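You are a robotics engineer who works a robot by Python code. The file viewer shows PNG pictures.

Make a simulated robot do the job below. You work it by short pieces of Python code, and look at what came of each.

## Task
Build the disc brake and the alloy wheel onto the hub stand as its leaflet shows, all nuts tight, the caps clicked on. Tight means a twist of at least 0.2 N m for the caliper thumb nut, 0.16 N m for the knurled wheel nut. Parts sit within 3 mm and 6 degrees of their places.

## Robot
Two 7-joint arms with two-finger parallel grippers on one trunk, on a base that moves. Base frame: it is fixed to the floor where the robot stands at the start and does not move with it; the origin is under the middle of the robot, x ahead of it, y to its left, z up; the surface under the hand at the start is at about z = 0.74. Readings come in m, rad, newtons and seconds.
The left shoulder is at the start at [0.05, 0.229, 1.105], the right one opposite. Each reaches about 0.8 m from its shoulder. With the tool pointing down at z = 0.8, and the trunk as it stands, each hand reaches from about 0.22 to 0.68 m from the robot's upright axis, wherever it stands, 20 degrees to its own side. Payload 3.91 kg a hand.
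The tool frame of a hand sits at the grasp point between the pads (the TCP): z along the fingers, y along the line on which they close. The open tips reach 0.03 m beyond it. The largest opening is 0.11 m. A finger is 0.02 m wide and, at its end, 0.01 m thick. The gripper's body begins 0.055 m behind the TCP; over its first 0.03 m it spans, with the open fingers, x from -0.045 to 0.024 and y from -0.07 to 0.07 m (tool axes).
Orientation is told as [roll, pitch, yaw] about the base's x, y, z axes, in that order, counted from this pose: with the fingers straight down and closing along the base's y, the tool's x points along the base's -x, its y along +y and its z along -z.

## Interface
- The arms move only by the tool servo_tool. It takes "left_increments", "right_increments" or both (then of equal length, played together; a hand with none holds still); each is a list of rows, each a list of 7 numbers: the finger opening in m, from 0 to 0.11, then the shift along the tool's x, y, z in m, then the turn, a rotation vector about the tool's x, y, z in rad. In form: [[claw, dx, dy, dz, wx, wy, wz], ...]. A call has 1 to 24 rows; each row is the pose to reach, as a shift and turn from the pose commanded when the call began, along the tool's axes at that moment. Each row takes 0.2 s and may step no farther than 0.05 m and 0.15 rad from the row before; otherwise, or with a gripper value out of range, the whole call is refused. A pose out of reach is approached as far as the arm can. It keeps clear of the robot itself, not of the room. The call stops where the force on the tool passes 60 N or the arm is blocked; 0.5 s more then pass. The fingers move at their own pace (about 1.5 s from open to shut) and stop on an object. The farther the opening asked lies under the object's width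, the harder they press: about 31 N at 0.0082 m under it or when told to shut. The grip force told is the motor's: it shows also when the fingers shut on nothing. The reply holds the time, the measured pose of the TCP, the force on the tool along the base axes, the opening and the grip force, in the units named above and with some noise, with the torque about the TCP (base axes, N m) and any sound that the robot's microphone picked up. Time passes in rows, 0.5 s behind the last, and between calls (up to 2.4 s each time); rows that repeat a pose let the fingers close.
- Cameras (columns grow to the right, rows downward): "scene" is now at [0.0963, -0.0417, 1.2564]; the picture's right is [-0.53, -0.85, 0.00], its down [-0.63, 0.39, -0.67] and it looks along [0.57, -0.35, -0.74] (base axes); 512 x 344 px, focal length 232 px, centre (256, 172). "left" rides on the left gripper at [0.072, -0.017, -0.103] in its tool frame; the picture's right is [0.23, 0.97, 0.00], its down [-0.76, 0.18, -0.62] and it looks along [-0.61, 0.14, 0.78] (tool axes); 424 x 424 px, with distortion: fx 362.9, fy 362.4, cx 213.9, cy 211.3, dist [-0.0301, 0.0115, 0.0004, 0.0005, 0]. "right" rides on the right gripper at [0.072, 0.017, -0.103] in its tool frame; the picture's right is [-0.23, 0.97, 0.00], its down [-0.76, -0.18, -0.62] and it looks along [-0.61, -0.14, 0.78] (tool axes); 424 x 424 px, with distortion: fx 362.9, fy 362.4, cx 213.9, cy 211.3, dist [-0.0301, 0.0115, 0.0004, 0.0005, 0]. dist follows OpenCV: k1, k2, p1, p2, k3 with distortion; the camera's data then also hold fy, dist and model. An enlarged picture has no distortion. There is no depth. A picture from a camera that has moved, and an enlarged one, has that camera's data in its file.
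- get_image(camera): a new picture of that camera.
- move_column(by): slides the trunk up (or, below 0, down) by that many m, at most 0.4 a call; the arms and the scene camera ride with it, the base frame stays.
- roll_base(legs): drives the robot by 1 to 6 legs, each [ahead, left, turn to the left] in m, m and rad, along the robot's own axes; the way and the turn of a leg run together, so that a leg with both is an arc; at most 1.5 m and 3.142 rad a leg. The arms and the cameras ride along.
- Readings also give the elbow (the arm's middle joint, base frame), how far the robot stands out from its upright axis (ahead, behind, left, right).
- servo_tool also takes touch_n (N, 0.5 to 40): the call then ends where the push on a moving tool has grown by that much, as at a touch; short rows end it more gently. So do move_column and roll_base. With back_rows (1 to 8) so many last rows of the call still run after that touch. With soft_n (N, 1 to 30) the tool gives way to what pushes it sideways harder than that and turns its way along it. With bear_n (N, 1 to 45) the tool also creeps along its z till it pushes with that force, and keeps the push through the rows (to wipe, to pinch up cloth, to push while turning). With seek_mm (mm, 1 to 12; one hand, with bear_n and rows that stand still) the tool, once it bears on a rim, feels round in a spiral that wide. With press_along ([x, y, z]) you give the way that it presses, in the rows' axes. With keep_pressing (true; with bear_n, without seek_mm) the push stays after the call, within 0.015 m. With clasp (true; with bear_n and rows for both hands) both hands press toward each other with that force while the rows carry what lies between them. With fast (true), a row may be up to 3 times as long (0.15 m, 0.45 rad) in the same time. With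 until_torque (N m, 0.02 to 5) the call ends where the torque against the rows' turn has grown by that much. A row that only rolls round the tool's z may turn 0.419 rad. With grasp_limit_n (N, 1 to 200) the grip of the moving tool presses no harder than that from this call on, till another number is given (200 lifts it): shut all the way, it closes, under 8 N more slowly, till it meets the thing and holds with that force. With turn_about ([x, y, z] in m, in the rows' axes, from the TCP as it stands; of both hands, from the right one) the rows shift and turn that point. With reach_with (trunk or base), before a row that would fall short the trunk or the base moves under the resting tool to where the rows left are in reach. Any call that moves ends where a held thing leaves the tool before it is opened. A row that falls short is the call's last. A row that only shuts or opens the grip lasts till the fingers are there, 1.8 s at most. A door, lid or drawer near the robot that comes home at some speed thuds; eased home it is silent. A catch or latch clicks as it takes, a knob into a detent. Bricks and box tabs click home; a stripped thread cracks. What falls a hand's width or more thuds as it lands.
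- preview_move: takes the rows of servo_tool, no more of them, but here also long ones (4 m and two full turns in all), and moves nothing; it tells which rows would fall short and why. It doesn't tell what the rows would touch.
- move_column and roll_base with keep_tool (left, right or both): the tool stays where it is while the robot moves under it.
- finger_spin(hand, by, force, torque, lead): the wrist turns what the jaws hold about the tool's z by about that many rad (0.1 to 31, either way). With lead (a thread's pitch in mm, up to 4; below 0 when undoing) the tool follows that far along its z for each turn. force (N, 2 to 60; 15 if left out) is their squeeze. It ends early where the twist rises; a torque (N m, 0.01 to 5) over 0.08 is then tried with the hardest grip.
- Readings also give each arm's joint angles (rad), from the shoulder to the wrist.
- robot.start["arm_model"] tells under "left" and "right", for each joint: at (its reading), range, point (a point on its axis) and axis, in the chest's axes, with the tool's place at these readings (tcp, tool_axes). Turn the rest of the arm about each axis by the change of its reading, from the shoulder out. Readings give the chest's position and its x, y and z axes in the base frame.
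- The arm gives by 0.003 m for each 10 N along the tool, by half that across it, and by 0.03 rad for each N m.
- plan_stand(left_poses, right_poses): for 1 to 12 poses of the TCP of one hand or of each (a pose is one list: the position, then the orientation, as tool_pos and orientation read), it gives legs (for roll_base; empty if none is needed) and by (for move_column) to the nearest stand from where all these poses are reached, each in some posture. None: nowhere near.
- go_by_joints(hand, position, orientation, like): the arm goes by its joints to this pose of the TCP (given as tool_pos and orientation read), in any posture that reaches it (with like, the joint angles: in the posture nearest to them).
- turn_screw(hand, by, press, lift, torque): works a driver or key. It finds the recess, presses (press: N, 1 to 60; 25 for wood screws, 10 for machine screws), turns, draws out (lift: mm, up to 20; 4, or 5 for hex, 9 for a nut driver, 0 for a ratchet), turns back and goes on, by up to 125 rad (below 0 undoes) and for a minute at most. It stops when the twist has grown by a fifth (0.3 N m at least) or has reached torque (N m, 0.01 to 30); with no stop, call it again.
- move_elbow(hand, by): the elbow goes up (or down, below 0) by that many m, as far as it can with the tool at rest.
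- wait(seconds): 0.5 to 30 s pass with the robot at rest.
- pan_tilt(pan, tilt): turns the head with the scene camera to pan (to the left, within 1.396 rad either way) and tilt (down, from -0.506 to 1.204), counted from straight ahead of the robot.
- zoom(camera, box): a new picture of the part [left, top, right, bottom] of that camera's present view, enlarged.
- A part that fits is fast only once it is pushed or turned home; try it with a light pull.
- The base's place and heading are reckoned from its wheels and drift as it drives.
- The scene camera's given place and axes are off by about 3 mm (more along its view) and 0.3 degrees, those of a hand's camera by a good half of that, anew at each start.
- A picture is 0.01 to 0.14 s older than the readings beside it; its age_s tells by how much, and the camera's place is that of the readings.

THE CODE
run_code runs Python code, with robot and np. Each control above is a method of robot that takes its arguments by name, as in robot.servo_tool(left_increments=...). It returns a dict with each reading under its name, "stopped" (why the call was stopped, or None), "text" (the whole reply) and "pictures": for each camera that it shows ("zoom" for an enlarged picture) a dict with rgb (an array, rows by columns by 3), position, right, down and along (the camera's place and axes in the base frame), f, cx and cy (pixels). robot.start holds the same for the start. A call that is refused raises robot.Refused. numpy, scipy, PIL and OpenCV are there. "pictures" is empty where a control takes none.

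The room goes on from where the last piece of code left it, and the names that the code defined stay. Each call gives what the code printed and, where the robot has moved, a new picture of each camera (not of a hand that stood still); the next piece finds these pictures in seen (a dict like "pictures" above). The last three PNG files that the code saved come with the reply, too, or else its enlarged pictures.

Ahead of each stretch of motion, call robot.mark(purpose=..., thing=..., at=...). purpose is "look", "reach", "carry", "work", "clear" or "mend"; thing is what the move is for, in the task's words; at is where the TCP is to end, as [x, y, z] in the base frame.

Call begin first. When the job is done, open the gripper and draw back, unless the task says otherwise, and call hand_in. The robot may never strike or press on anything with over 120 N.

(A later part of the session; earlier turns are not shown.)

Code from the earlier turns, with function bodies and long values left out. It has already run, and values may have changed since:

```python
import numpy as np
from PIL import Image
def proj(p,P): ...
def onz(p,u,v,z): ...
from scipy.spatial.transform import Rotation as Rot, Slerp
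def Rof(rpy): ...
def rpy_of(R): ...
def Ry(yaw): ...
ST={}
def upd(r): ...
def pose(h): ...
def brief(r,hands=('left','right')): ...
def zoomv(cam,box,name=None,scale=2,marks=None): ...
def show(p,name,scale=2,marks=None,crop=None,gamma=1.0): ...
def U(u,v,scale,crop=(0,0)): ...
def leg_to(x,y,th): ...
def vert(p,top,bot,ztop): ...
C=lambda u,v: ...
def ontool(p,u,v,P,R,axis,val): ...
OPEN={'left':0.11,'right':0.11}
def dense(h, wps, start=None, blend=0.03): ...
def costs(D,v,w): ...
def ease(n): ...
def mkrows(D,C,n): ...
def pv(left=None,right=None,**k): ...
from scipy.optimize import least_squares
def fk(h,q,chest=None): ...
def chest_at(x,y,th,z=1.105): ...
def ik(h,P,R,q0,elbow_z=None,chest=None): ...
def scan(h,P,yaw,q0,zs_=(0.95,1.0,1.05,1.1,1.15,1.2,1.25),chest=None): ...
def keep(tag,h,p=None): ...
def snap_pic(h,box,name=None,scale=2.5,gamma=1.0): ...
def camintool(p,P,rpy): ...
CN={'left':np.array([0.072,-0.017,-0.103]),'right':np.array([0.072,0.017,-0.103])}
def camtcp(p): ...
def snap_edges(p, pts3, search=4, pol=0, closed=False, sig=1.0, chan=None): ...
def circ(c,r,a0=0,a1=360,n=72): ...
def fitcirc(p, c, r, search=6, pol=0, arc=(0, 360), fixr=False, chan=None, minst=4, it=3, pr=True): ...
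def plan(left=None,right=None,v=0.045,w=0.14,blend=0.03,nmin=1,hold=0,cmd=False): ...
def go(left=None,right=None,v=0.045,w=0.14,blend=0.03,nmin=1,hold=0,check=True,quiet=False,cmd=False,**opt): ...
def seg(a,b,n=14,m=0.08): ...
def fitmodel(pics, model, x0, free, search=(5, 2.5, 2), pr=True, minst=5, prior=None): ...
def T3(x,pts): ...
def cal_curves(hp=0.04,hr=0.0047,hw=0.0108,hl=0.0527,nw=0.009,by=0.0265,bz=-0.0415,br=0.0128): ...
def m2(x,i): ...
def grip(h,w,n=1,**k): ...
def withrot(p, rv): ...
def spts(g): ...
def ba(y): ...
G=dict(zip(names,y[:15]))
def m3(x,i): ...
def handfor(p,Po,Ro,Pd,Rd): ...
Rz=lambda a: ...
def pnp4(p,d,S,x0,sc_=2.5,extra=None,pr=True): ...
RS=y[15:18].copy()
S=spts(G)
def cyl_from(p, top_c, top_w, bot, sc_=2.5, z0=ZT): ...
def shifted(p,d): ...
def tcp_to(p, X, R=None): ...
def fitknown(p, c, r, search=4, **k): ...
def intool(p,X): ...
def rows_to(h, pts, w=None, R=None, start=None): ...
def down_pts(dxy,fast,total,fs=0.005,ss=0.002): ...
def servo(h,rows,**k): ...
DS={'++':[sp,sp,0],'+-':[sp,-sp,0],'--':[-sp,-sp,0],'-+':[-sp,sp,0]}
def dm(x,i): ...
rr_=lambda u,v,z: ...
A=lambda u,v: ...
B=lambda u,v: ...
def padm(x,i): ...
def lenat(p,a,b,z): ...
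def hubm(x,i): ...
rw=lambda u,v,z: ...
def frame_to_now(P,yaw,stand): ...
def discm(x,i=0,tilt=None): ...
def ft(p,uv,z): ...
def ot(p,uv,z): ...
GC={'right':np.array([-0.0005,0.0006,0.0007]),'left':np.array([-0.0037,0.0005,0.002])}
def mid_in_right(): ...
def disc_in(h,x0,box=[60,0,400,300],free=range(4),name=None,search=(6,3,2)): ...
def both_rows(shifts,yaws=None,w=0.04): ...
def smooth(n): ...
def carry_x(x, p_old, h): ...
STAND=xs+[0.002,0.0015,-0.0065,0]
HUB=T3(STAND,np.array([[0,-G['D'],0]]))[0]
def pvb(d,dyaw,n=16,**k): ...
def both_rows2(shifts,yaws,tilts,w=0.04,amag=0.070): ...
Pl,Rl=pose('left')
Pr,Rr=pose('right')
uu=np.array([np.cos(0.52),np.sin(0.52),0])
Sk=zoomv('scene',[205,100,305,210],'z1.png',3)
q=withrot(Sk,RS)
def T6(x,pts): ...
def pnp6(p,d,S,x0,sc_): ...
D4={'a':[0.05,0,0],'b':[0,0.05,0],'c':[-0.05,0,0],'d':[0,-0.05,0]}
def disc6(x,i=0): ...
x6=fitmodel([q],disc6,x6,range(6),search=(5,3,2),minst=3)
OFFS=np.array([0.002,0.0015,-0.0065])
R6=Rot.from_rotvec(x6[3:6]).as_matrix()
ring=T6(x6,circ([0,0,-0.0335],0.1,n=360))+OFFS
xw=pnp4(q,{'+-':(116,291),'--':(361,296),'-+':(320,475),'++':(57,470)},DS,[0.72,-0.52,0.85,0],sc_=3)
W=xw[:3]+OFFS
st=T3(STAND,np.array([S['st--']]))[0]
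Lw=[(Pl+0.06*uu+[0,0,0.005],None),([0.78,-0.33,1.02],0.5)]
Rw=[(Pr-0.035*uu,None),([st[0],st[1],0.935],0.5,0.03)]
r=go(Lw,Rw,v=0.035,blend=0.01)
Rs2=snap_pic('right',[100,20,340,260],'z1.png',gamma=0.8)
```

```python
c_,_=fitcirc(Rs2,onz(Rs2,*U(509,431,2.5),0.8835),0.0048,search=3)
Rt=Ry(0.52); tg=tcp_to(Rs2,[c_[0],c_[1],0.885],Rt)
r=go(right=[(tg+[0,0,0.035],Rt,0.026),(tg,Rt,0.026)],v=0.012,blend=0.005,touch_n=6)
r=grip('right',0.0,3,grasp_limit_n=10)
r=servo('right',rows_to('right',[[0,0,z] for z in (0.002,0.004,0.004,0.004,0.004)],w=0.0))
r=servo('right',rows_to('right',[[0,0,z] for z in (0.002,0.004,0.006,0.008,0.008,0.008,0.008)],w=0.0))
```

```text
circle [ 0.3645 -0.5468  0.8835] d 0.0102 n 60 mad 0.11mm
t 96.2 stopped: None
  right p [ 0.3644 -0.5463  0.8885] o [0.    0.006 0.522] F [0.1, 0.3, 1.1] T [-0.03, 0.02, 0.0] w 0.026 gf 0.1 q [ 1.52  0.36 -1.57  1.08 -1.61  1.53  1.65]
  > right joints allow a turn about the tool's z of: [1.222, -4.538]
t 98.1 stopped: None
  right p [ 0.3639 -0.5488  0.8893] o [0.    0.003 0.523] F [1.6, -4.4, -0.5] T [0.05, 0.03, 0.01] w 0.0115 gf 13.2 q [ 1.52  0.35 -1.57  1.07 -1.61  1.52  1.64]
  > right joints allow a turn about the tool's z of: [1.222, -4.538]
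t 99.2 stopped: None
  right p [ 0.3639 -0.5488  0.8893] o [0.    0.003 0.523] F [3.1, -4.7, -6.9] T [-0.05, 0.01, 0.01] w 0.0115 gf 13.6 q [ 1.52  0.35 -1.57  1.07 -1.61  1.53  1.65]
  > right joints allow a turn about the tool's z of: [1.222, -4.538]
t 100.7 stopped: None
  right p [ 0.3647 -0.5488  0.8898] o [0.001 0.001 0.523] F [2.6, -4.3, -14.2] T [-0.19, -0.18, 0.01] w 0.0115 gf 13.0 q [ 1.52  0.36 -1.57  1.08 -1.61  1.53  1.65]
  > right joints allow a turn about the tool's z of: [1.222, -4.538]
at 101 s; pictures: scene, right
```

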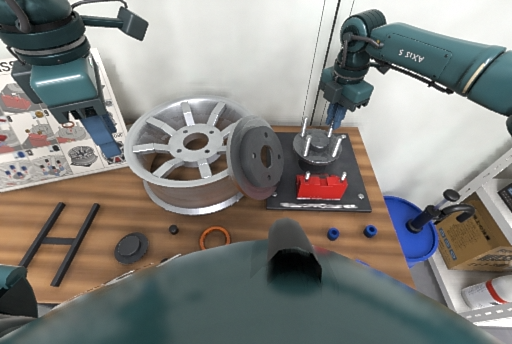

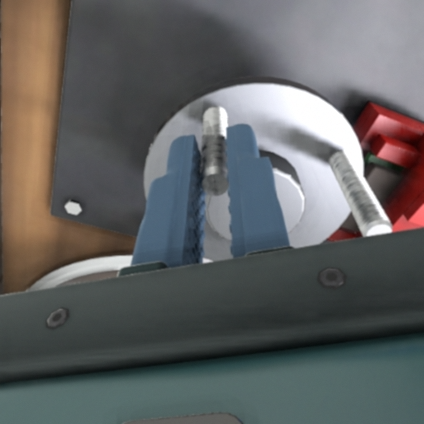

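```python
Rs3=snap_pic('right',[160,90,280,210])
r=servo('right',rows_to('right',[[0,0,z] for z in (0.003,0.006,0.009,0.012,0.015,0.015,0.015)],w=0.0))
print(r['text'])
Rs4=snap_pic('right',[160,90,280,210])
Image.fromarray(np.hstack([Rs3['rgb'],Rs4['rgb']])).resize((1696//1,848)).save('z1.png')
```

```text
t 102.2 stopped: None
  right p [ 0.363  -0.5492  0.9104] o [ 0.007 -0.002  0.524] F [1.2, 0.4, -14.3] T [-0.02, 0.01, -0.01] w 0.0116 gf 9.2 q [ 1.55  0.35 -1.56  1.06 -1.59  1.57  1.64]
  > right joints allow a turn about the tool's z of: [1.222, -4.538]
clock: 102.2
left_tool_pos: [0.7768, -0.3385, 1.0405]
left_orientation: [-0.025, -0.054, 0.461]
left_force: [1.3, -0.3, 0.0]
left_mean force: [0.08, 0.0, -0.13]
left_torque: [-0.03, 0.0, -0.01]
left_grip_width: 0.0401
left_gripper_force: 0.1
left_joint angles: [1.866, 1.107, -1.447, 2.225, -1.239, 1.848, 0.171]
left_elbow: [1.037, -0.2391, 1.1556]
right_tool_pos: [0.363, -0.5492, 0.9104]
right_orientation: [0.007, -0.002, 0.524]
right_force: [1.2, 0.4, -14.3]
right_mean force: [1.16, 0.37, -15.67]
right_torque: [-0.02, 0.01, -0.01]
right_grip_width: 0.0116
right_gripper_force: 9.2
right_joint angles: [1.548, 0.351, -1.559, 1.061, -1.592, 1.567, 1.639]
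right_elbow: [0.2123, -0.2871, 1.1045]
right joints allow a turn about the tool's z of: [1.222, -4.538]
trunk travel left (down, up): [-0.328, 0.175]
robot x, y, heading: [0.5683, 0.0156, -1.693]
stands out: [0.648, 0.295, 0.558, 0.38]
chest position: [0.5691, 0.0178, 1.1095]
chest axes: [[-0.1197, -0.9928, -0.0014], [0.9928, -0.1197, 0.0002], [-0.0004, -0.0013, 1.0]]
head pan, tilt: [0.099, 0.899]
at 102 s; pictures: scene, right, z1.png
```

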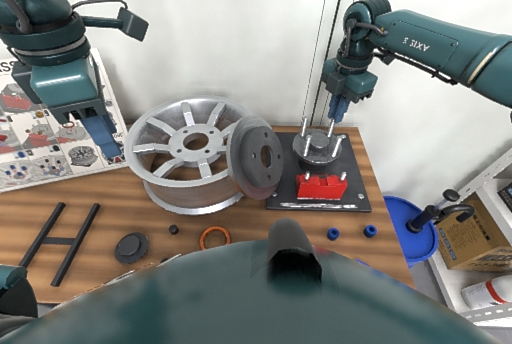

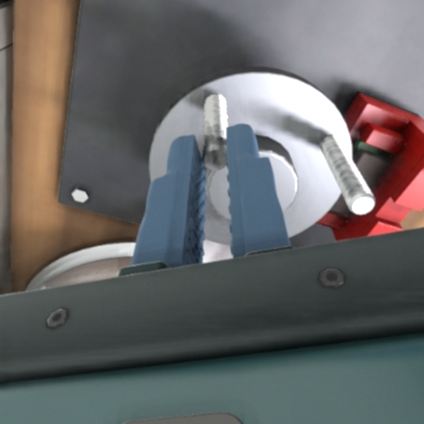

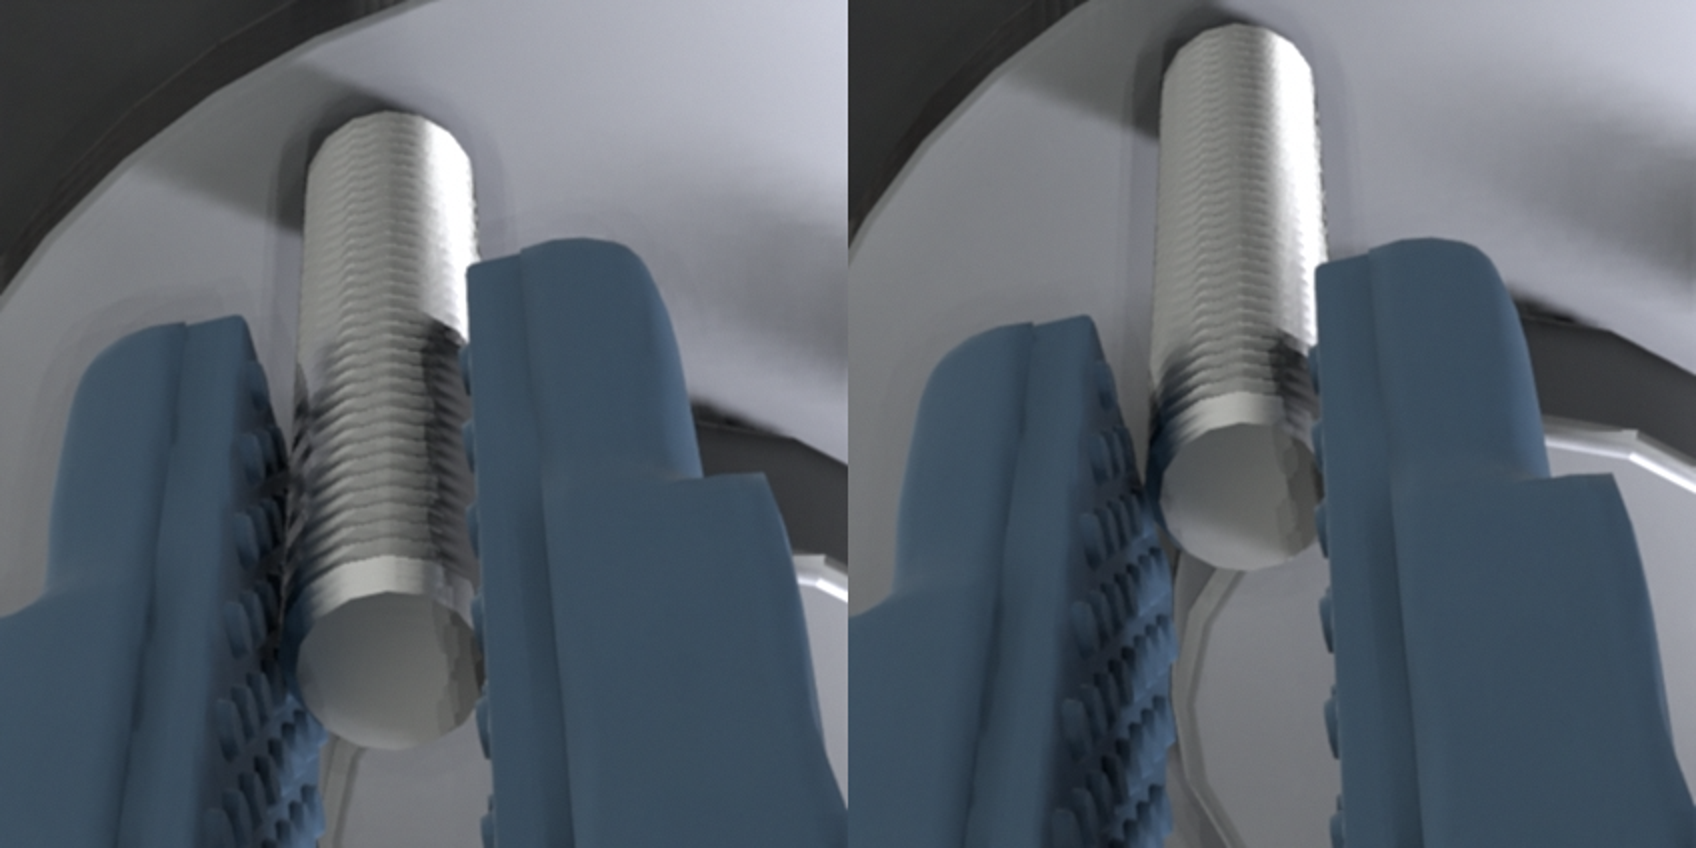

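```python
def boxpts(x0,x1,y0,y1,z0,z1,s=0.008):
    g=[np.linspace(a,b,max(2,int(abs(b-a)/s)+2)) for a,b in((x0,x1),(y0,y1),(z0,z1))]
    X=np.stack(np.meshgrid(*g,indexing='ij'),-1); m=np.zeros(X.shape[:3],bool); m[[0,-1]]=1; m[:,[0,-1]]=1; m[:,:,[0,-1]]=1
    return X[m]
def hand_pts(h,w):
    cy=CN[h][1]; P=[]
    for s_ in(1,-1):
        P+=[boxpts(-.01,.01,s_*w/2,s_*(w/2+.01),0,.03,0.004),boxpts(-.011,.011,s_*w/2,s_*(w/2+.015),-.044,0,0.005),boxpts(-.013,.013,s_*w/2,s_*(w/2+.017),-.06,-.044)]
    P+=[boxpts(-.024,.024,-.056,.056,-.115,-.055),boxpts(-.046,-.02,-.018,.018,-.115,-.068),boxpts(.056,.102,cy-.02,cy+.022,-.135,-.088)]
    P+=[circ([0,0,z],r_,n=24) for z,r_ in((-.12,.04),(-.14,.043),(-.16,.06),(-.19,.07),(-.22,.06))]
    return np.vstack(P)
def sd_cyl(P,c,r,z0,z1):
    dr=np.linalg.norm(P[:,:2]-np.array(c)[:2],axis=1)-r; dz=np.maximum(z0-P[:,2],P[:,2]-z1)
    return np.where((dr<0)&(dz<0),np.maximum(dr,dz),np.hypot(np.maximum(dr,0),np.maximum(dz,0)))
def sd_box(P,lo,hi):
    d=np.maximum(np.array(lo)-P,P-np.array(hi)); return np.where((d<0).all(1),d.max(1),np.linalg.norm(np.maximum(d,0),axis=1))
def stand_clear(P,wheel=True):
    Q=(P-STAND[:3])@Rz(STAND[3]); hb=[0,-G['D']]
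    D={k:sd_cyl(Q,S[k],0.006,0.06,G['Hs']).min() for k in('st++','st+-','st-+','st--')}
    D['pins']=min(sd_cyl(Q,S[k],0.004,0,G['Hp']).min() for k in('pin+','pin-'))
    D['flange']=sd_cyl(Q,hb,0.0622,0.052,0.0642).min(); D['spigot']=sd_cyl(Q,hb,0.0271,0,0.081).min()
    D['cal']=min(sd_box(Q,[-.0525,-.011,0],[.0525,.011,.06]).min(),sd_box(Q,[-.0525,-.046,0],[.0525,.011,.032]).min())
    D['plate']=sd_box(Q,[-.129,-.243,-.03],[.129,.034,-.0045]).min()
    if wheel: D['wheel']=sd_cyl(P,W,0.166,0.74,0.861).min()
    k=min(D,key=D.get); return k,round(D[k],4)
Cd=x6[:3]+OFFS; nD=R6[:,2]; eh=np.cross([0,0,1],-nD); eh/=np.linalg.norm(eh); eup=np.cross(nD,eh); eup*=np.sign(eup[2]); print(eh,eup)
Rg=np.array([-eh,-eup,-nD]).T; print(np.linalg.det(Rg))
Pg=Cd+0.0483*eup+nD*0.0085
pre=Pg+0.05*nD
P,R=pose('right')
wp=[(P+[0,0,0.035],None,0.06),([0.43,-0.47,0.975],Rot.from_matrix([R,Rg]).mean().as_matrix(),0.06),(pre,Rg,0.06)]
D_=dense('right',wp+[(Pg,Rg)]); hp=hand_pts('right',0.06)
print([stand_clear(D_[0][i]+hp@D_[1][i].T) for i in np.linspace(60,len(D_[0])-1,14).astype(int)])
pv(right=wp+[(Pg,Rg)],v=0.035,w=0.12)
for ez in (1.0,1.1,1.2):
    qq,e,er,el=ik('right',Pg,Rg,np.array(ST['right_joint angles']),ez); print(qq.round(2),e,el.round(2))
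```

```text
[ 0.40191972  0.91567491 -0.        ] [ 0.47598913 -0.20892722  0.85427382]
1.0000000000000002
[('st--', np.float64(0.033)), ('st-+', np.float64(0.0369)), ('st-+', np.float64(0.0371)), ('st-+', np.float64(0.0384)), ('st-+', np.float64(0.043)), ('st++', np.float64(0.0506)), ('st++', np.float64(0.0427)), ('st++', np.float64(0.033)), ('st++', np.float64(0.031)), ('st++', np.float64(0.0404)), ('st++', np.float64(0.0463)), ('st++', np.float64(0.0433)), ('wheel', np.float64(0.024)), ('wheel', np.float64(0.0031))]
14 every row is in reach
[ 1.14  0.6  -1.39  1.81 -1.77  0.57  1.38] 3.960573118651695e-09 [ 0.15 -0.23  1.  ]
[ 1.56  0.57 -1.92  1.81 -1.59  0.2   1.49] 5.200408939700831e-09 [ 0.15 -0.26  1.1 ]
[ 1.86  0.41 -2.32  1.81  1.53  0.12 -1.39] 0.00038119810404465247 [ 0.19 -0.27  1.18]
at 102 s; pictures: scene
```

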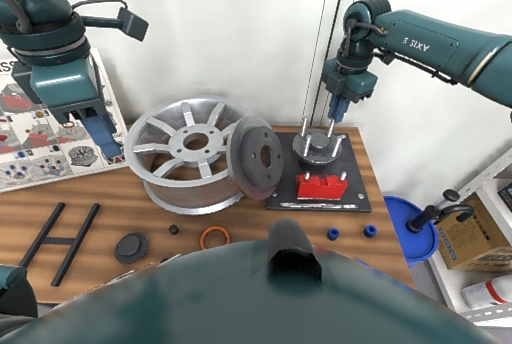

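```python
robot.mark(purpose='mend',thing='brake disc',at=[float(a) for a in Pg])
r=grip('right',0.03,1,grasp_limit_n=200)
P,R=pose('right')
wp=[(P+[0,0,0.03],None,0.056),([0.43,-0.47,0.975],Rot.from_matrix([R,Rg]).mean().as_matrix(),0.056),(pre,Rg,0.056)]
r=go(right=wp,v=0.03,w=0.12); print(r['right_elbow'])
K1=snap_pic('right',[0,0,424,424],'z1.png',gamma=0.7)
```

```text
t 103.7 stopped: None
  right p [ 0.3628 -0.5501  0.9093] o [0.    0.002 0.522] F [-0.2, -0.5, 0.2] T [0.0, 0.01, 0.03] w 0.0306 gf 0.1 q [ 1.55  0.35 -1.56  1.06 -1.59  1.56  1.64]
  > right joints allow a turn about the tool's z of: [1.222, -4.538]
t 106.6 stopped: None
  right p [ 0.5102 -0.4367  0.9299] o [-1.023e+00 -1.000e-03  1.152e+00] F [0.1, -0.3, -0.1] T [0.0, -0.01, 0.04] w 0.0564 gf 0.0 q [ 1.14  0.74 -1.31  1.94 -1.7   0.63  1.36]
  > right joints allow a turn about the tool's z of: [1.745, -4.363]
[0.1157, -0.1973, 1.0142]
at 107 s; pictures: scene, right, z1.png
```

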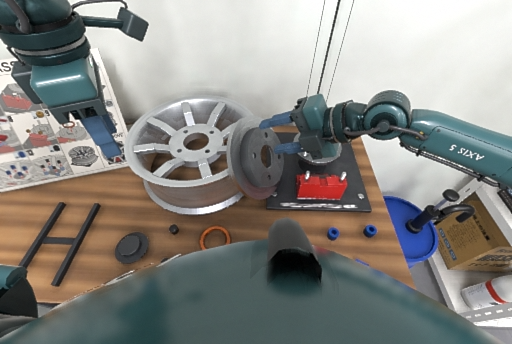

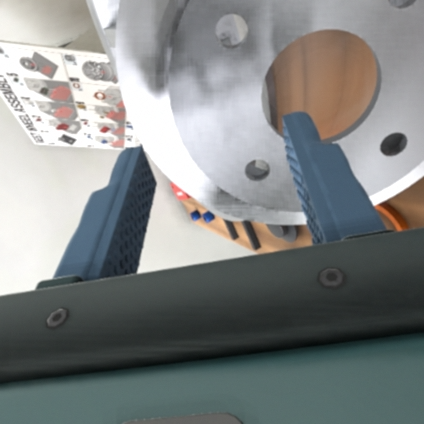

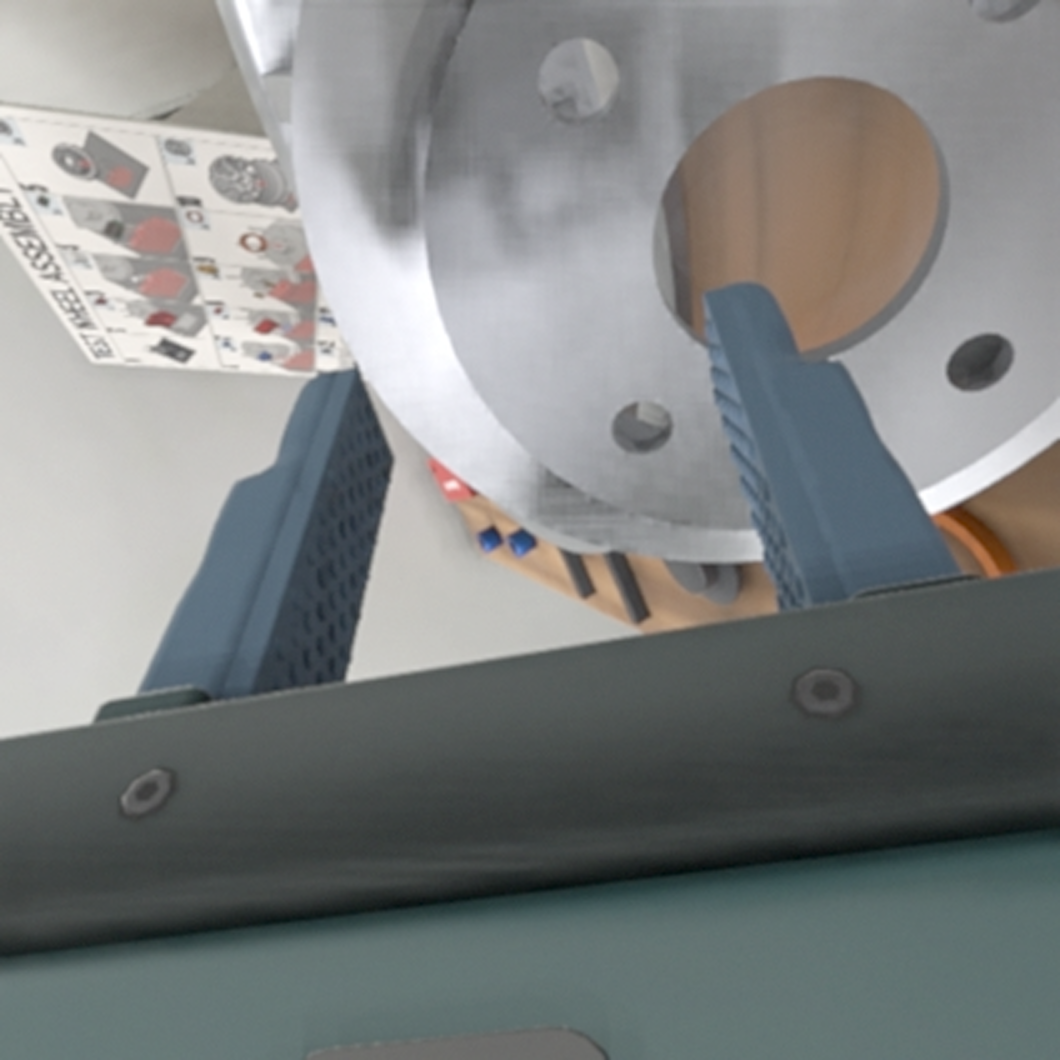

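```python
def disc6(x,i=0):
    C=[circ([0,0,0],0.0275),circ([0,0,0],0.071,n=120),circ([0,0,-0.023],0.1,n=120)]+[circ(D4[k],0.0067,n=24) for k in D4]
    return [(T6(x,c_),True,0) for c_ in C]
x0=x6.copy(); x0[:3]+=OFFS
f=lambda t:np.concatenate([proj(K1,T6(np.r_[t,x0[3:]],[D4[k]]))[0]-U(*uv,2.5) for k,uv in {'a':(642,426),'b':(980,362),'d':(578,80)}.items()])
x0[:3]=least_squares(f,x0[:3],x_scale=1e-3).x
k1=fitmodel([K1],disc6,x0,range(6),search=(4,2,2),minst=3)
show(K1,'z1.png',2.5,marks=[a for a,_,_ in disc6(k1)],gamma=0.7)
n1=Rot.from_rotvec(k1[3:]).as_matrix()[:,2]; print('normal',n1,nD,'in tool',(intool(K1,k1[:3])-GC['right']).round(4),(K1['R'].T@n1).round(3))
```

```text
fit n 235 mad px 0.25 [ 0.5372 -0.4496  0.8521 -0.5701 -0.8528  0.3399]
normal [-0.7840624   0.33404707  0.52312398] [-0.78223711  0.34334949  0.51982327] in tool [0.0007 0.0509 0.063 ] [ 0.013 -0.003 -1.   ]
at 107 s; pictures: z1.png
```

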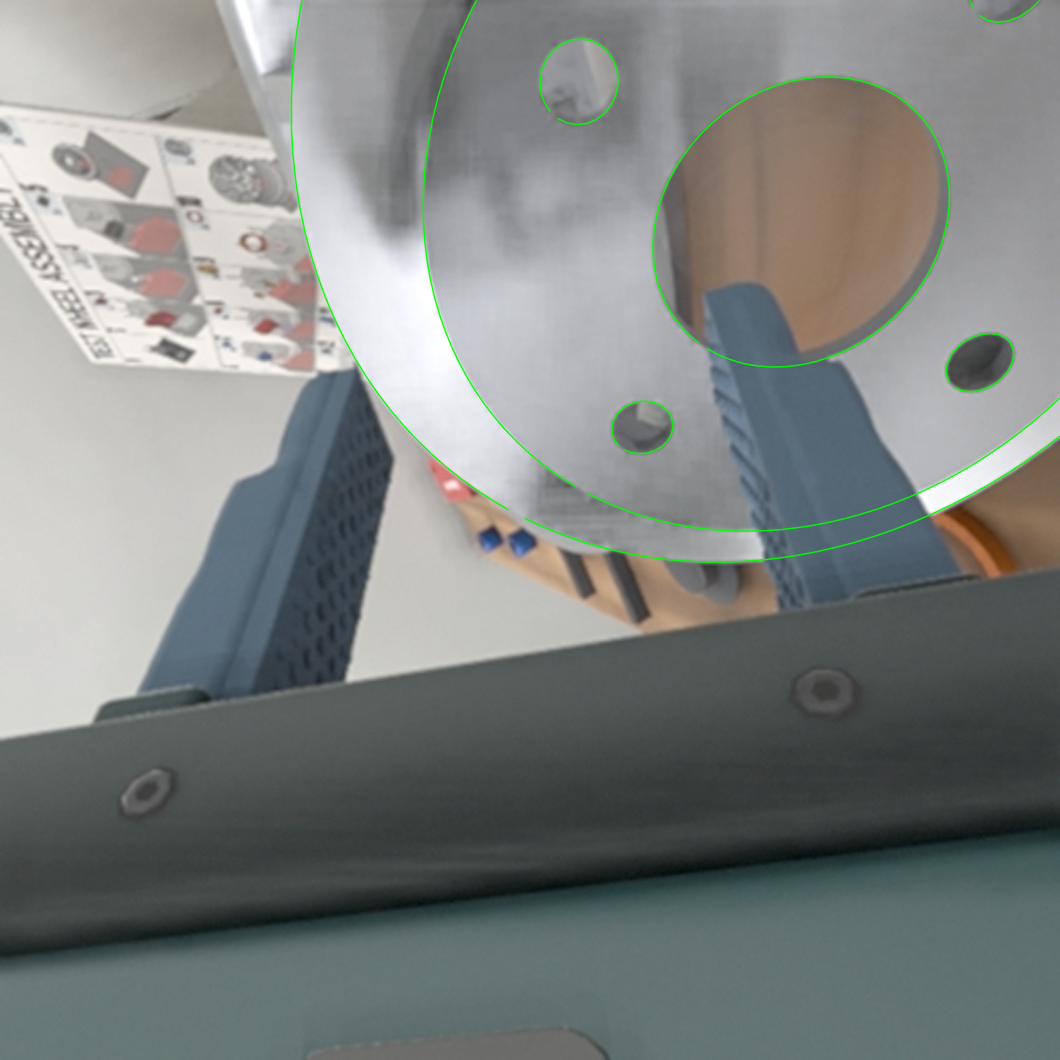

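```python
zs_=list(np.arange(0.005,0.0451,0.005))+list(np.arange(0.047,0.0591,0.002))
rows=[[0.053,0.0007*min(1,z/0.01),0.0018*min(1,z/0.01),float(z),-0.003*min(1,z/0.01),-0.011*min(1,z/0.01),0] for z in zs_]
r=servo('right',rows,touch_n=4)
def disc_in6(x0,name='z1.png',search=(6,3,2),free=range(6)):
    p=snap_pic('right',[0,0,424,424]); x=fitmodel([p],disc6,x0,free,search=search,minst=3,pr=False)
    n=Rot.from_rotvec(x[3:]).as_matrix()[:,2]
    print('disc',x.round(4),'normal',n.round(3),'in tool',(intool(p,x[:3])-GC['right']).round(4),(p['R'].T@n).round(3))
    if name: show(p,name,2.5,marks=[a for a,_,_ in disc6(x)],gamma=0.7)
    return p,x
K2,k2=disc_in6(k1,search=(8,4,2))
```

```text
t 110.3 stopped: stopped in row 16 (right hand): the force on the tool changed by as much as was asked; the commanded pose now lies on the row's line, as far along as the tool got
  right p [ 0.5521 -0.4584  0.8999] o [-1.022 -0.009  1.163] F [-1.8, 1.9, 1.1] T [0.02, -0.03, 0.0] w 0.0535 gf 0.1 q [ 1.12  0.58 -1.36  1.8  -1.76  0.59  1.36]
  > right joints allow a turn about the tool's z of: [1.745, -4.363]
  > stopped in row 16 (right hand): the force on the tool changed by as much as was asked; the commanded pose now lies on the row's line, as far along as the tool got
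disc [ 0.5369 -0.4488  0.8519 -0.5703 -0.8497  0.3393] normal [-0.782  0.335  0.525] in tool [-0.0001  0.0489  0.0081] [-0.002 -0.004 -1.   ]
at 110 s; pictures: scene, right, z1.png
```

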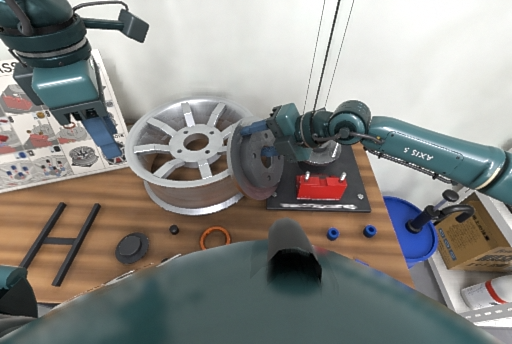

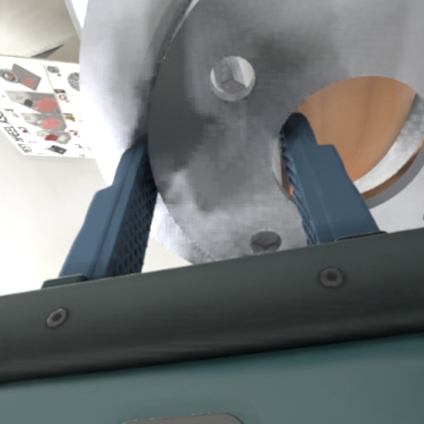

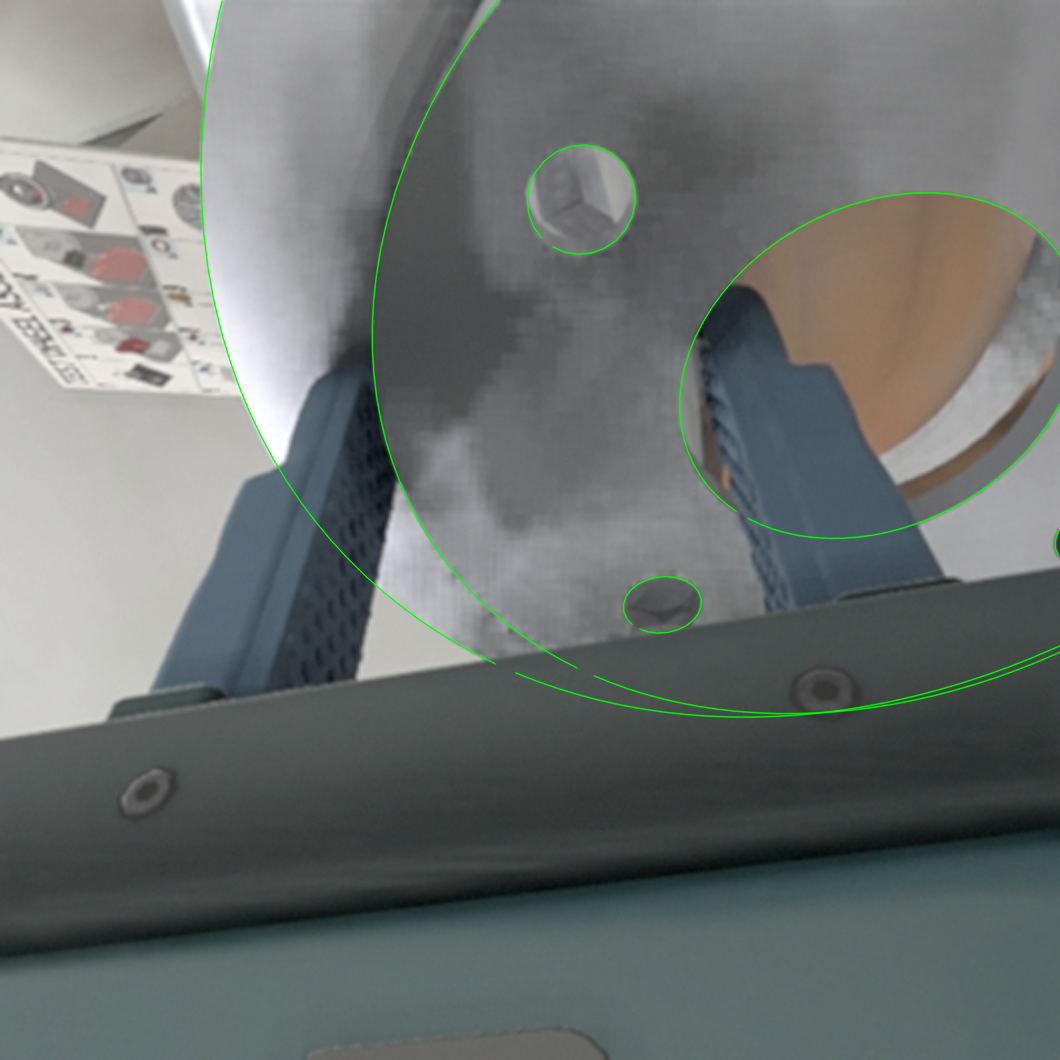

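```python
r=grip('right',0.0,4)
assert 0.04<r['right_grip_width']<0.05
Rcmd=pose('right')[1]
def rows_cmd(Rc,pts,w,rots=None):
    return [[float(w)]+[float(a) for a in Rc.T@np.array(d)]+([0,0,0] if rots is None else [float(a) for a in Rc.T@np.array(rots[i])]) for i,d in enumerate(pts)]
r=servo('right',rows_cmd(Rcmd,[np.array([-0.004,0.002,0.03])*s_ for s_ in list(smooth(7))+[1,1]],0.0))
def pred6(x,p_old,h='right'):
    pn=snap_pic(h,[0,0,424,424]); D=pn['R']@p_old['R'].T
    return np.r_[camtcp(pn)+D@(np.array(x[:3])-camtcp(p_old)),Rot.from_matrix(D@Rot.from_rotvec(x[3:6]).as_matrix()).as_rotvec()]
K3,k3=disc_in6(pred6(k2,K2))
```

```text
t 111.4 stopped: None
  right p [ 0.5524 -0.458   0.8994] o [-1.019 -0.005  1.163] F [-2.5, 0.3, -0.1] T [0.0, -0.06, 0.04] w 0.0446 gf 31.1 q [ 1.12  0.59 -1.36  1.8  -1.76  0.6   1.36]
  > right joints allow a turn about the tool's z of: [1.745, -4.363]
t 114.0 stopped: None
  right p [ 0.5478 -0.4543  0.9297] o [-1.015 -0.011  1.163] F [-0.7, -0.7, -21.4] T [-0.04, -0.05, -0.03] w 0.0447 gf 31.0 q [ 1.16  0.61 -1.33  1.85 -1.74  0.65  1.41]
  > right joints allow a turn about the tool's z of: [2.094, -4.363]
disc [ 0.5313 -0.4458  0.8822 -0.5634 -0.8467  0.3357] normal [-0.78   0.333  0.53 ] in tool [-0.0002  0.0483  0.008 ] [-0.002 -0.003 -1.   ]
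at 114 s; pictures: scene, right, z1.png
```

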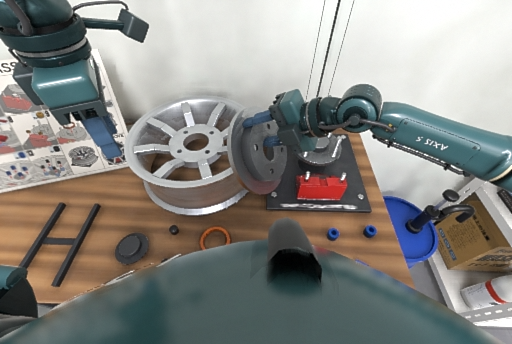

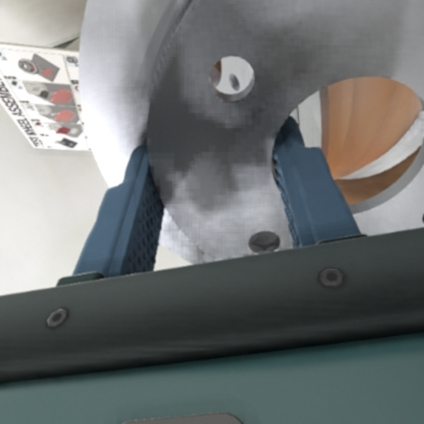

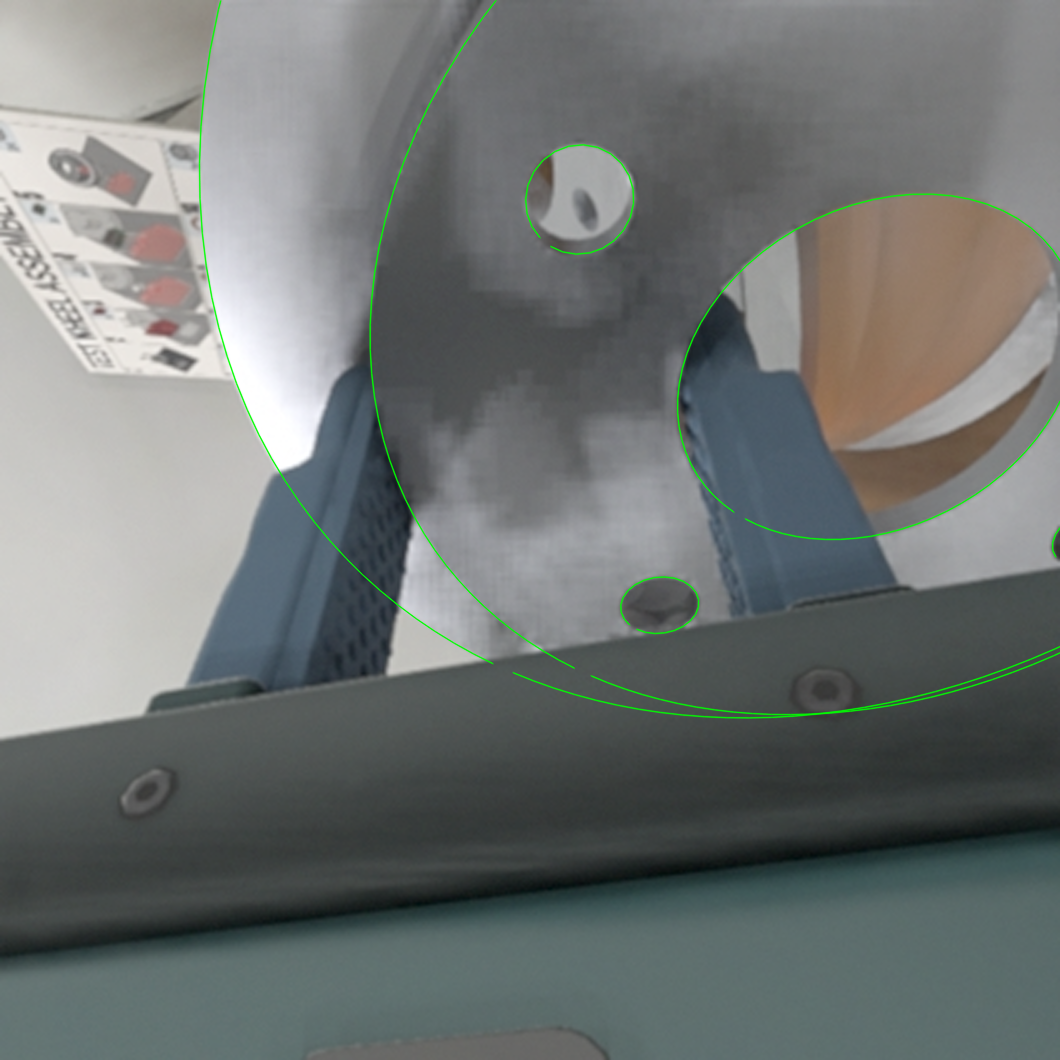

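```python
def ringpts(rs,zs,n=120): return np.vstack([circ([0,0,z],r_,n=n) for r_ in rs for z in zs])
dpts=np.vstack([ringpts(np.linspace(0.063,0.1,9),[-0.0335]),ringpts([0.063],np.linspace(-0.0335,-0.007,7)),ringpts(np.linspace(0.0275,0.063,9),[-0.007]),ringpts([0.1],[-0.023])])
Rf_=Rz(STAND[3]+np.pi/4); ey=Rz(STAND[3])[:,1]; ex=Rz(STAND[3])[:,0]
def Rdisc(th,dy=0): return Rz(dy)@Rot.from_rotvec(-ey*np.radians(th)).as_matrix()@Rf_
for th in (40,30,25,20,15,10,5,0):
    out=[]
    for dx in (0,-0.004,-0.008,-0.012):
        z=1.05
        while stand_clear(np.array([HUB[0],HUB[1],z])+dx*ex+dpts@Rdisc(th).T)[1]>0.005 and z>0.85: z-=0.002
        out.append(round(z,3))
    print(th,out)
```

```text
40 [0.966, 0.964, 0.96, 0.956]
30 [0.95, 0.948, 0.946, 0.944]
25 [0.944, 0.942, 0.94, 0.938]
20 [0.938, 0.936, 0.934, 0.906]
15 [0.934, 0.932, 0.904, 0.906]
10 [0.928, 0.902, 0.904, 0.912]
5 [0.92, 0.898, 0.916, 0.916]
0 [0.894, 0.918, 0.92, 0.92]
at 114 s; pictures: none, as the robot has not moved
```

```python
def hand_for6(p,x,C,Rd): return handfor(p,x[:3],Rot.from_rotvec(x[3:6]).as_matrix(),C,Rd)
def clear_path(h,wp,p,x,pts,w,blend=0.03,n=14,wheel=True):
    D_=dense(h,wp,blend=blend); hp=hand_pts(h,w)
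    loc=(T6(x,pts)-camtcp(p))@p['R']
    idx=np.linspace(0,len(D_[0])-1,n).astype(int)
    print('part',[(k,float(v)) for k,v in (stand_clear(D_[0][i]+loc@D_[1][i].T,wheel) for i in idx)])
    print('hand',min(stand_clear(D_[0][i]+hp@D_[1][i].T,wheel)[::-1] for i in idx))
H=lambda dx,z:np.array([HUB[0],HUB[1],z])+dx*ex
wp=[hand_for6(K3,k3,[0.522,-0.45,0.955],Rdisc(50,np.radians(-17))),hand_for6(K3,k3,[0.47,-0.485,0.985],Rdisc(35,np.radians(-8))),hand_for6(K3,k3,H(-0.002,0.968),Rdisc(27)),hand_for6(K3,k3,H(-0.006,0.952),Rdisc(25))]
clear_path('right',wp,K3,k3,dpts,0.045,blend=0.02)
pv(right=wp,v=0.014,w=0.05,blend=0.02)
```

```text
part [('wheel', 0.0168), ('flange', 0.0217), ('flange', 0.0247), ('st++', 0.0305), ('st++', 0.0236), ('st++', 0.0082), ('st++', -0.0006), ('st++', 0.0146), ('st++', 0.0304), ('st-+', 0.0187), ('st-+', 0.0143), ('st-+', 0.0182), ('st-+', 0.0213), ('st-+', 0.0152)]
hand (np.float64(0.0265), 'wheel')
19 every row is in reach
at 114 s; pictures: scene
```

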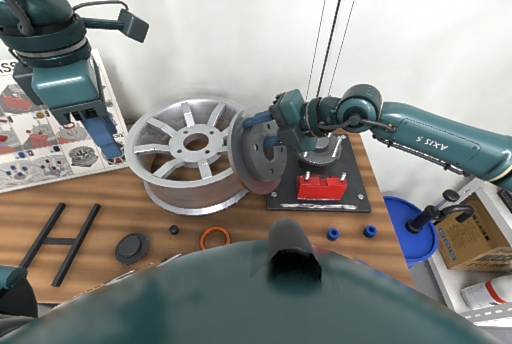

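```python
wp=[hand_for6(K3,k3,[0.530,-0.447,0.985],Rdisc(45,np.radians(-16))),hand_for6(K3,k3,[0.48,-0.48,1.003],Rdisc(33,np.radians(-8))),hand_for6(K3,k3,H(0.005,0.98),Rdisc(27)),hand_for6(K3,k3,H(-0.006,0.954),Rdisc(25))]
clear_path('right',wp,K3,k3,dpts,0.045,blend=0.02,n=24)
pv(right=wp,v=0.014,w=0.05,blend=0.02)
```

```text
part [('wheel', 0.0168), ('wheel', 0.0225), ('flange', 0.024), ('flange', 0.0279), ('flange', 0.0348), ('st++', 0.0342), ('st++', 0.0324), ('st++', 0.0308), ('st++', 0.0305), ('st++', 0.0301), ('st++', 0.0263), ('st++', 0.0257), ('st++', 0.0306), ('st++', 0.0377), ('st++', 0.0442), ('st-+', 0.041), ('st-+', 0.0345), ('st-+', 0.0305), ('st-+', 0.0286), ('st-+', 0.0284), ('st-+', 0.0293), ('st--', 0.0278), ('st-+', 0.0235), ('st-+', 0.017)]
hand (np.float64(0.0265), 'wheel')
21 every row is in reach
at 114 s; pictures: scene
```

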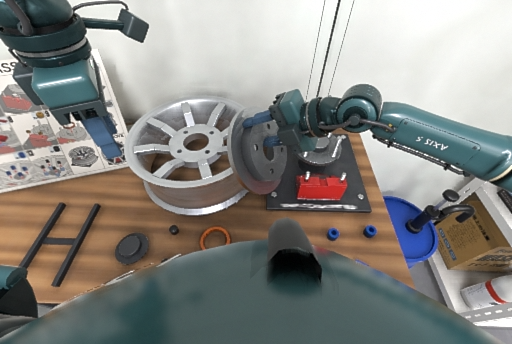

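```python
robot.mark(purpose='carry',thing='brake disc',at=[float(HUB[0]+0.048),float(HUB[1]),0.87])
r=go(right=wp,v=0.0125,w=0.05,blend=0.02)
K4,k4=disc_in6(pred6(k3,K3))
Sh=zoomv('scene',[265,75,405,200],'z2.png',2.5)
```

```text
t 119.6 stopped: None
  right p [ 0.4353 -0.5164  0.9835] o [-0.442  0.004  1.52 ] F [1.1, 0.4, -20.6] T [-0.04, -0.67, 0.0] w 0.045 gf 31.0 q [ 1.51  0.47 -1.31  1.3  -1.37  1.46  0.76]
  > right joints allow a turn about the tool's z of: [2.269, -3.665]
disc [ 0.3959 -0.5136  0.9533 -0.1897 -0.4225  0.7207] normal [-0.437  0.024  0.899] in tool [-0.0004  0.0485  0.0091] [ 0.002  0.011 -1.   ]
at 120 s; pictures: scene, right, z1.png, z2.png
```

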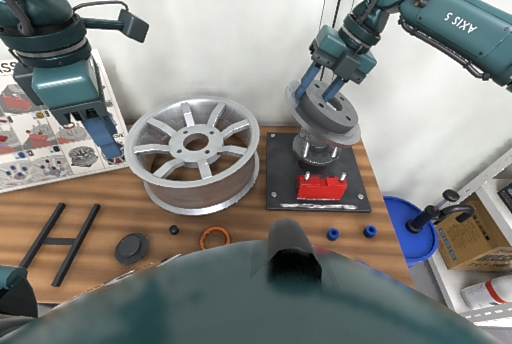

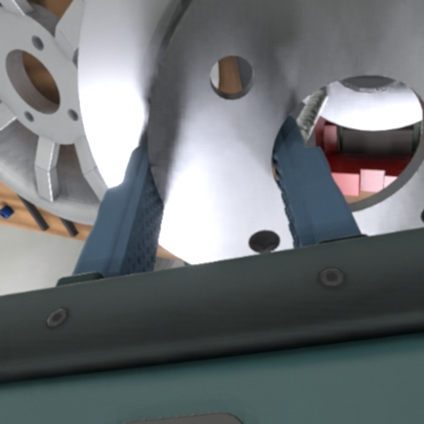

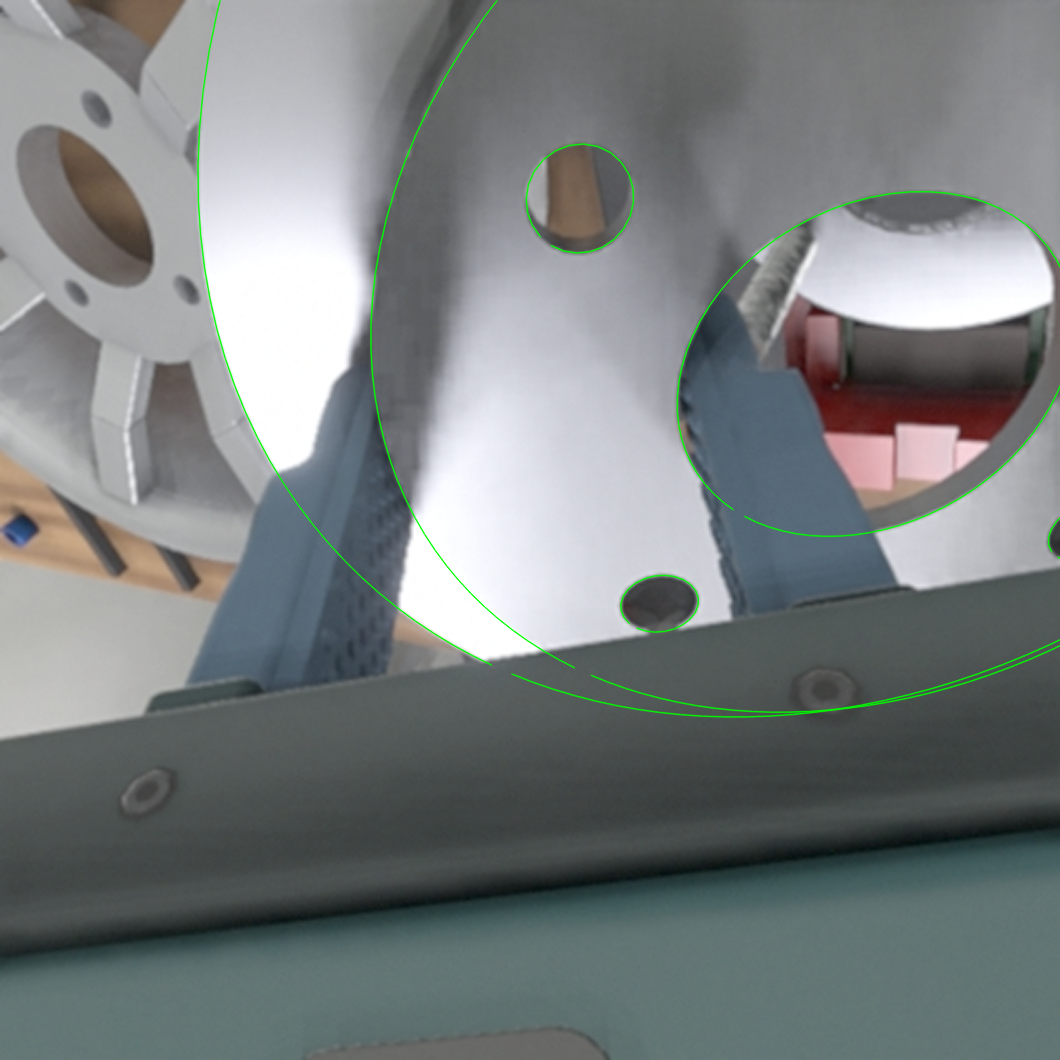

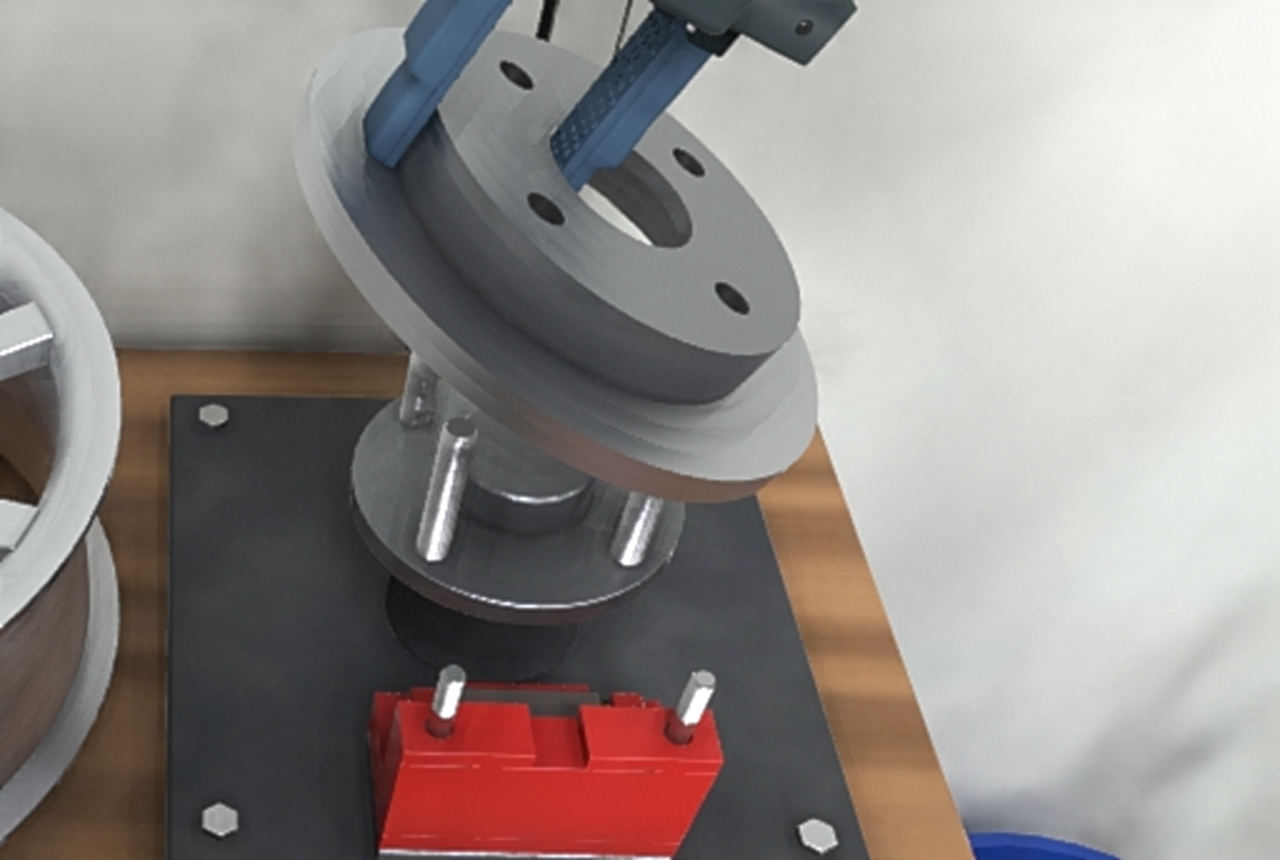

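```python
def standm(x,i=0):
    C=[(circ(S[k],0.003,n=20),True) for k in('pin+','pin-')]+[(seg(S['c+f'],S['c+b'],20),False),(seg(S['c-f'],np.array(S['c-f'])+[0,-0.1,0],12),False)]
    for k in('b+f','b-f','b+b'): C.append((circ(S[k],0.0068,n=18),True))
    return [(T3(x,a),b_,0) for a,b_ in C]
def scene_rel(p,xd0,clicks,name='z2.png'):
    q=withrot(p,RS)
    xs=pnp4(q,clicks,S,STAND-np.r_[OFFS,0])
    x0=np.array(xd0,float); x0[:3]+=xs[:3]-STAND[:3]
    xd=fitmodel([q],disc6,x0,range(6),search=(6,3,2),minst=4,pr=False)
    Rs_=Rz(xs[3]); c=Rs_.T@(xd[:3]-xs[:3])+[0,G['D'],0]
    rv=Rot.from_matrix(Rs_.T@Rot.from_rotvec(xd[3:]).as_matrix()@Rz(-np.pi/4)).as_rotvec()
    print('scene: disc in stand frame',c.round(4),'rot',rv.round(3))
    show(q,name,2.5,marks=[a for a,_,_ in disc6(xd)]+[T3(xs,circ(S[k],0.005)) for k in('st++','st+-','st-+','st--')])
    return c,rv
c,rv=scene_rel(Sh,k4,{'pin+':(452,674),'pin-':(704,680),'st++':(460,428),'b+f':(220,819),'b-f':(817,835),'b+b':(213,414)})
Rs_=Rz(STAND[3]); print('hand: ',(Rs_.T@(k4[:3]-STAND[:3])+[0,G['D'],0]).round(4),Rot.from_matrix(Rs_.T@Rot.from_rotvec(k4[3:]).as_matrix()@Rz(-np.pi/4)).as_rotvec().round(3))
```

```text
[ 0.405  -0.402   0.7649 -0.0558] rms 0.25
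scene: disc in stand frame [-0.0071 -0.0011  0.1954] rot [-0.01  -0.455 -0.002]
hand:  [-0.0046  0.0003  0.1943] [-0.001 -0.453  0.004]
at 120 s; pictures: z2.png
```

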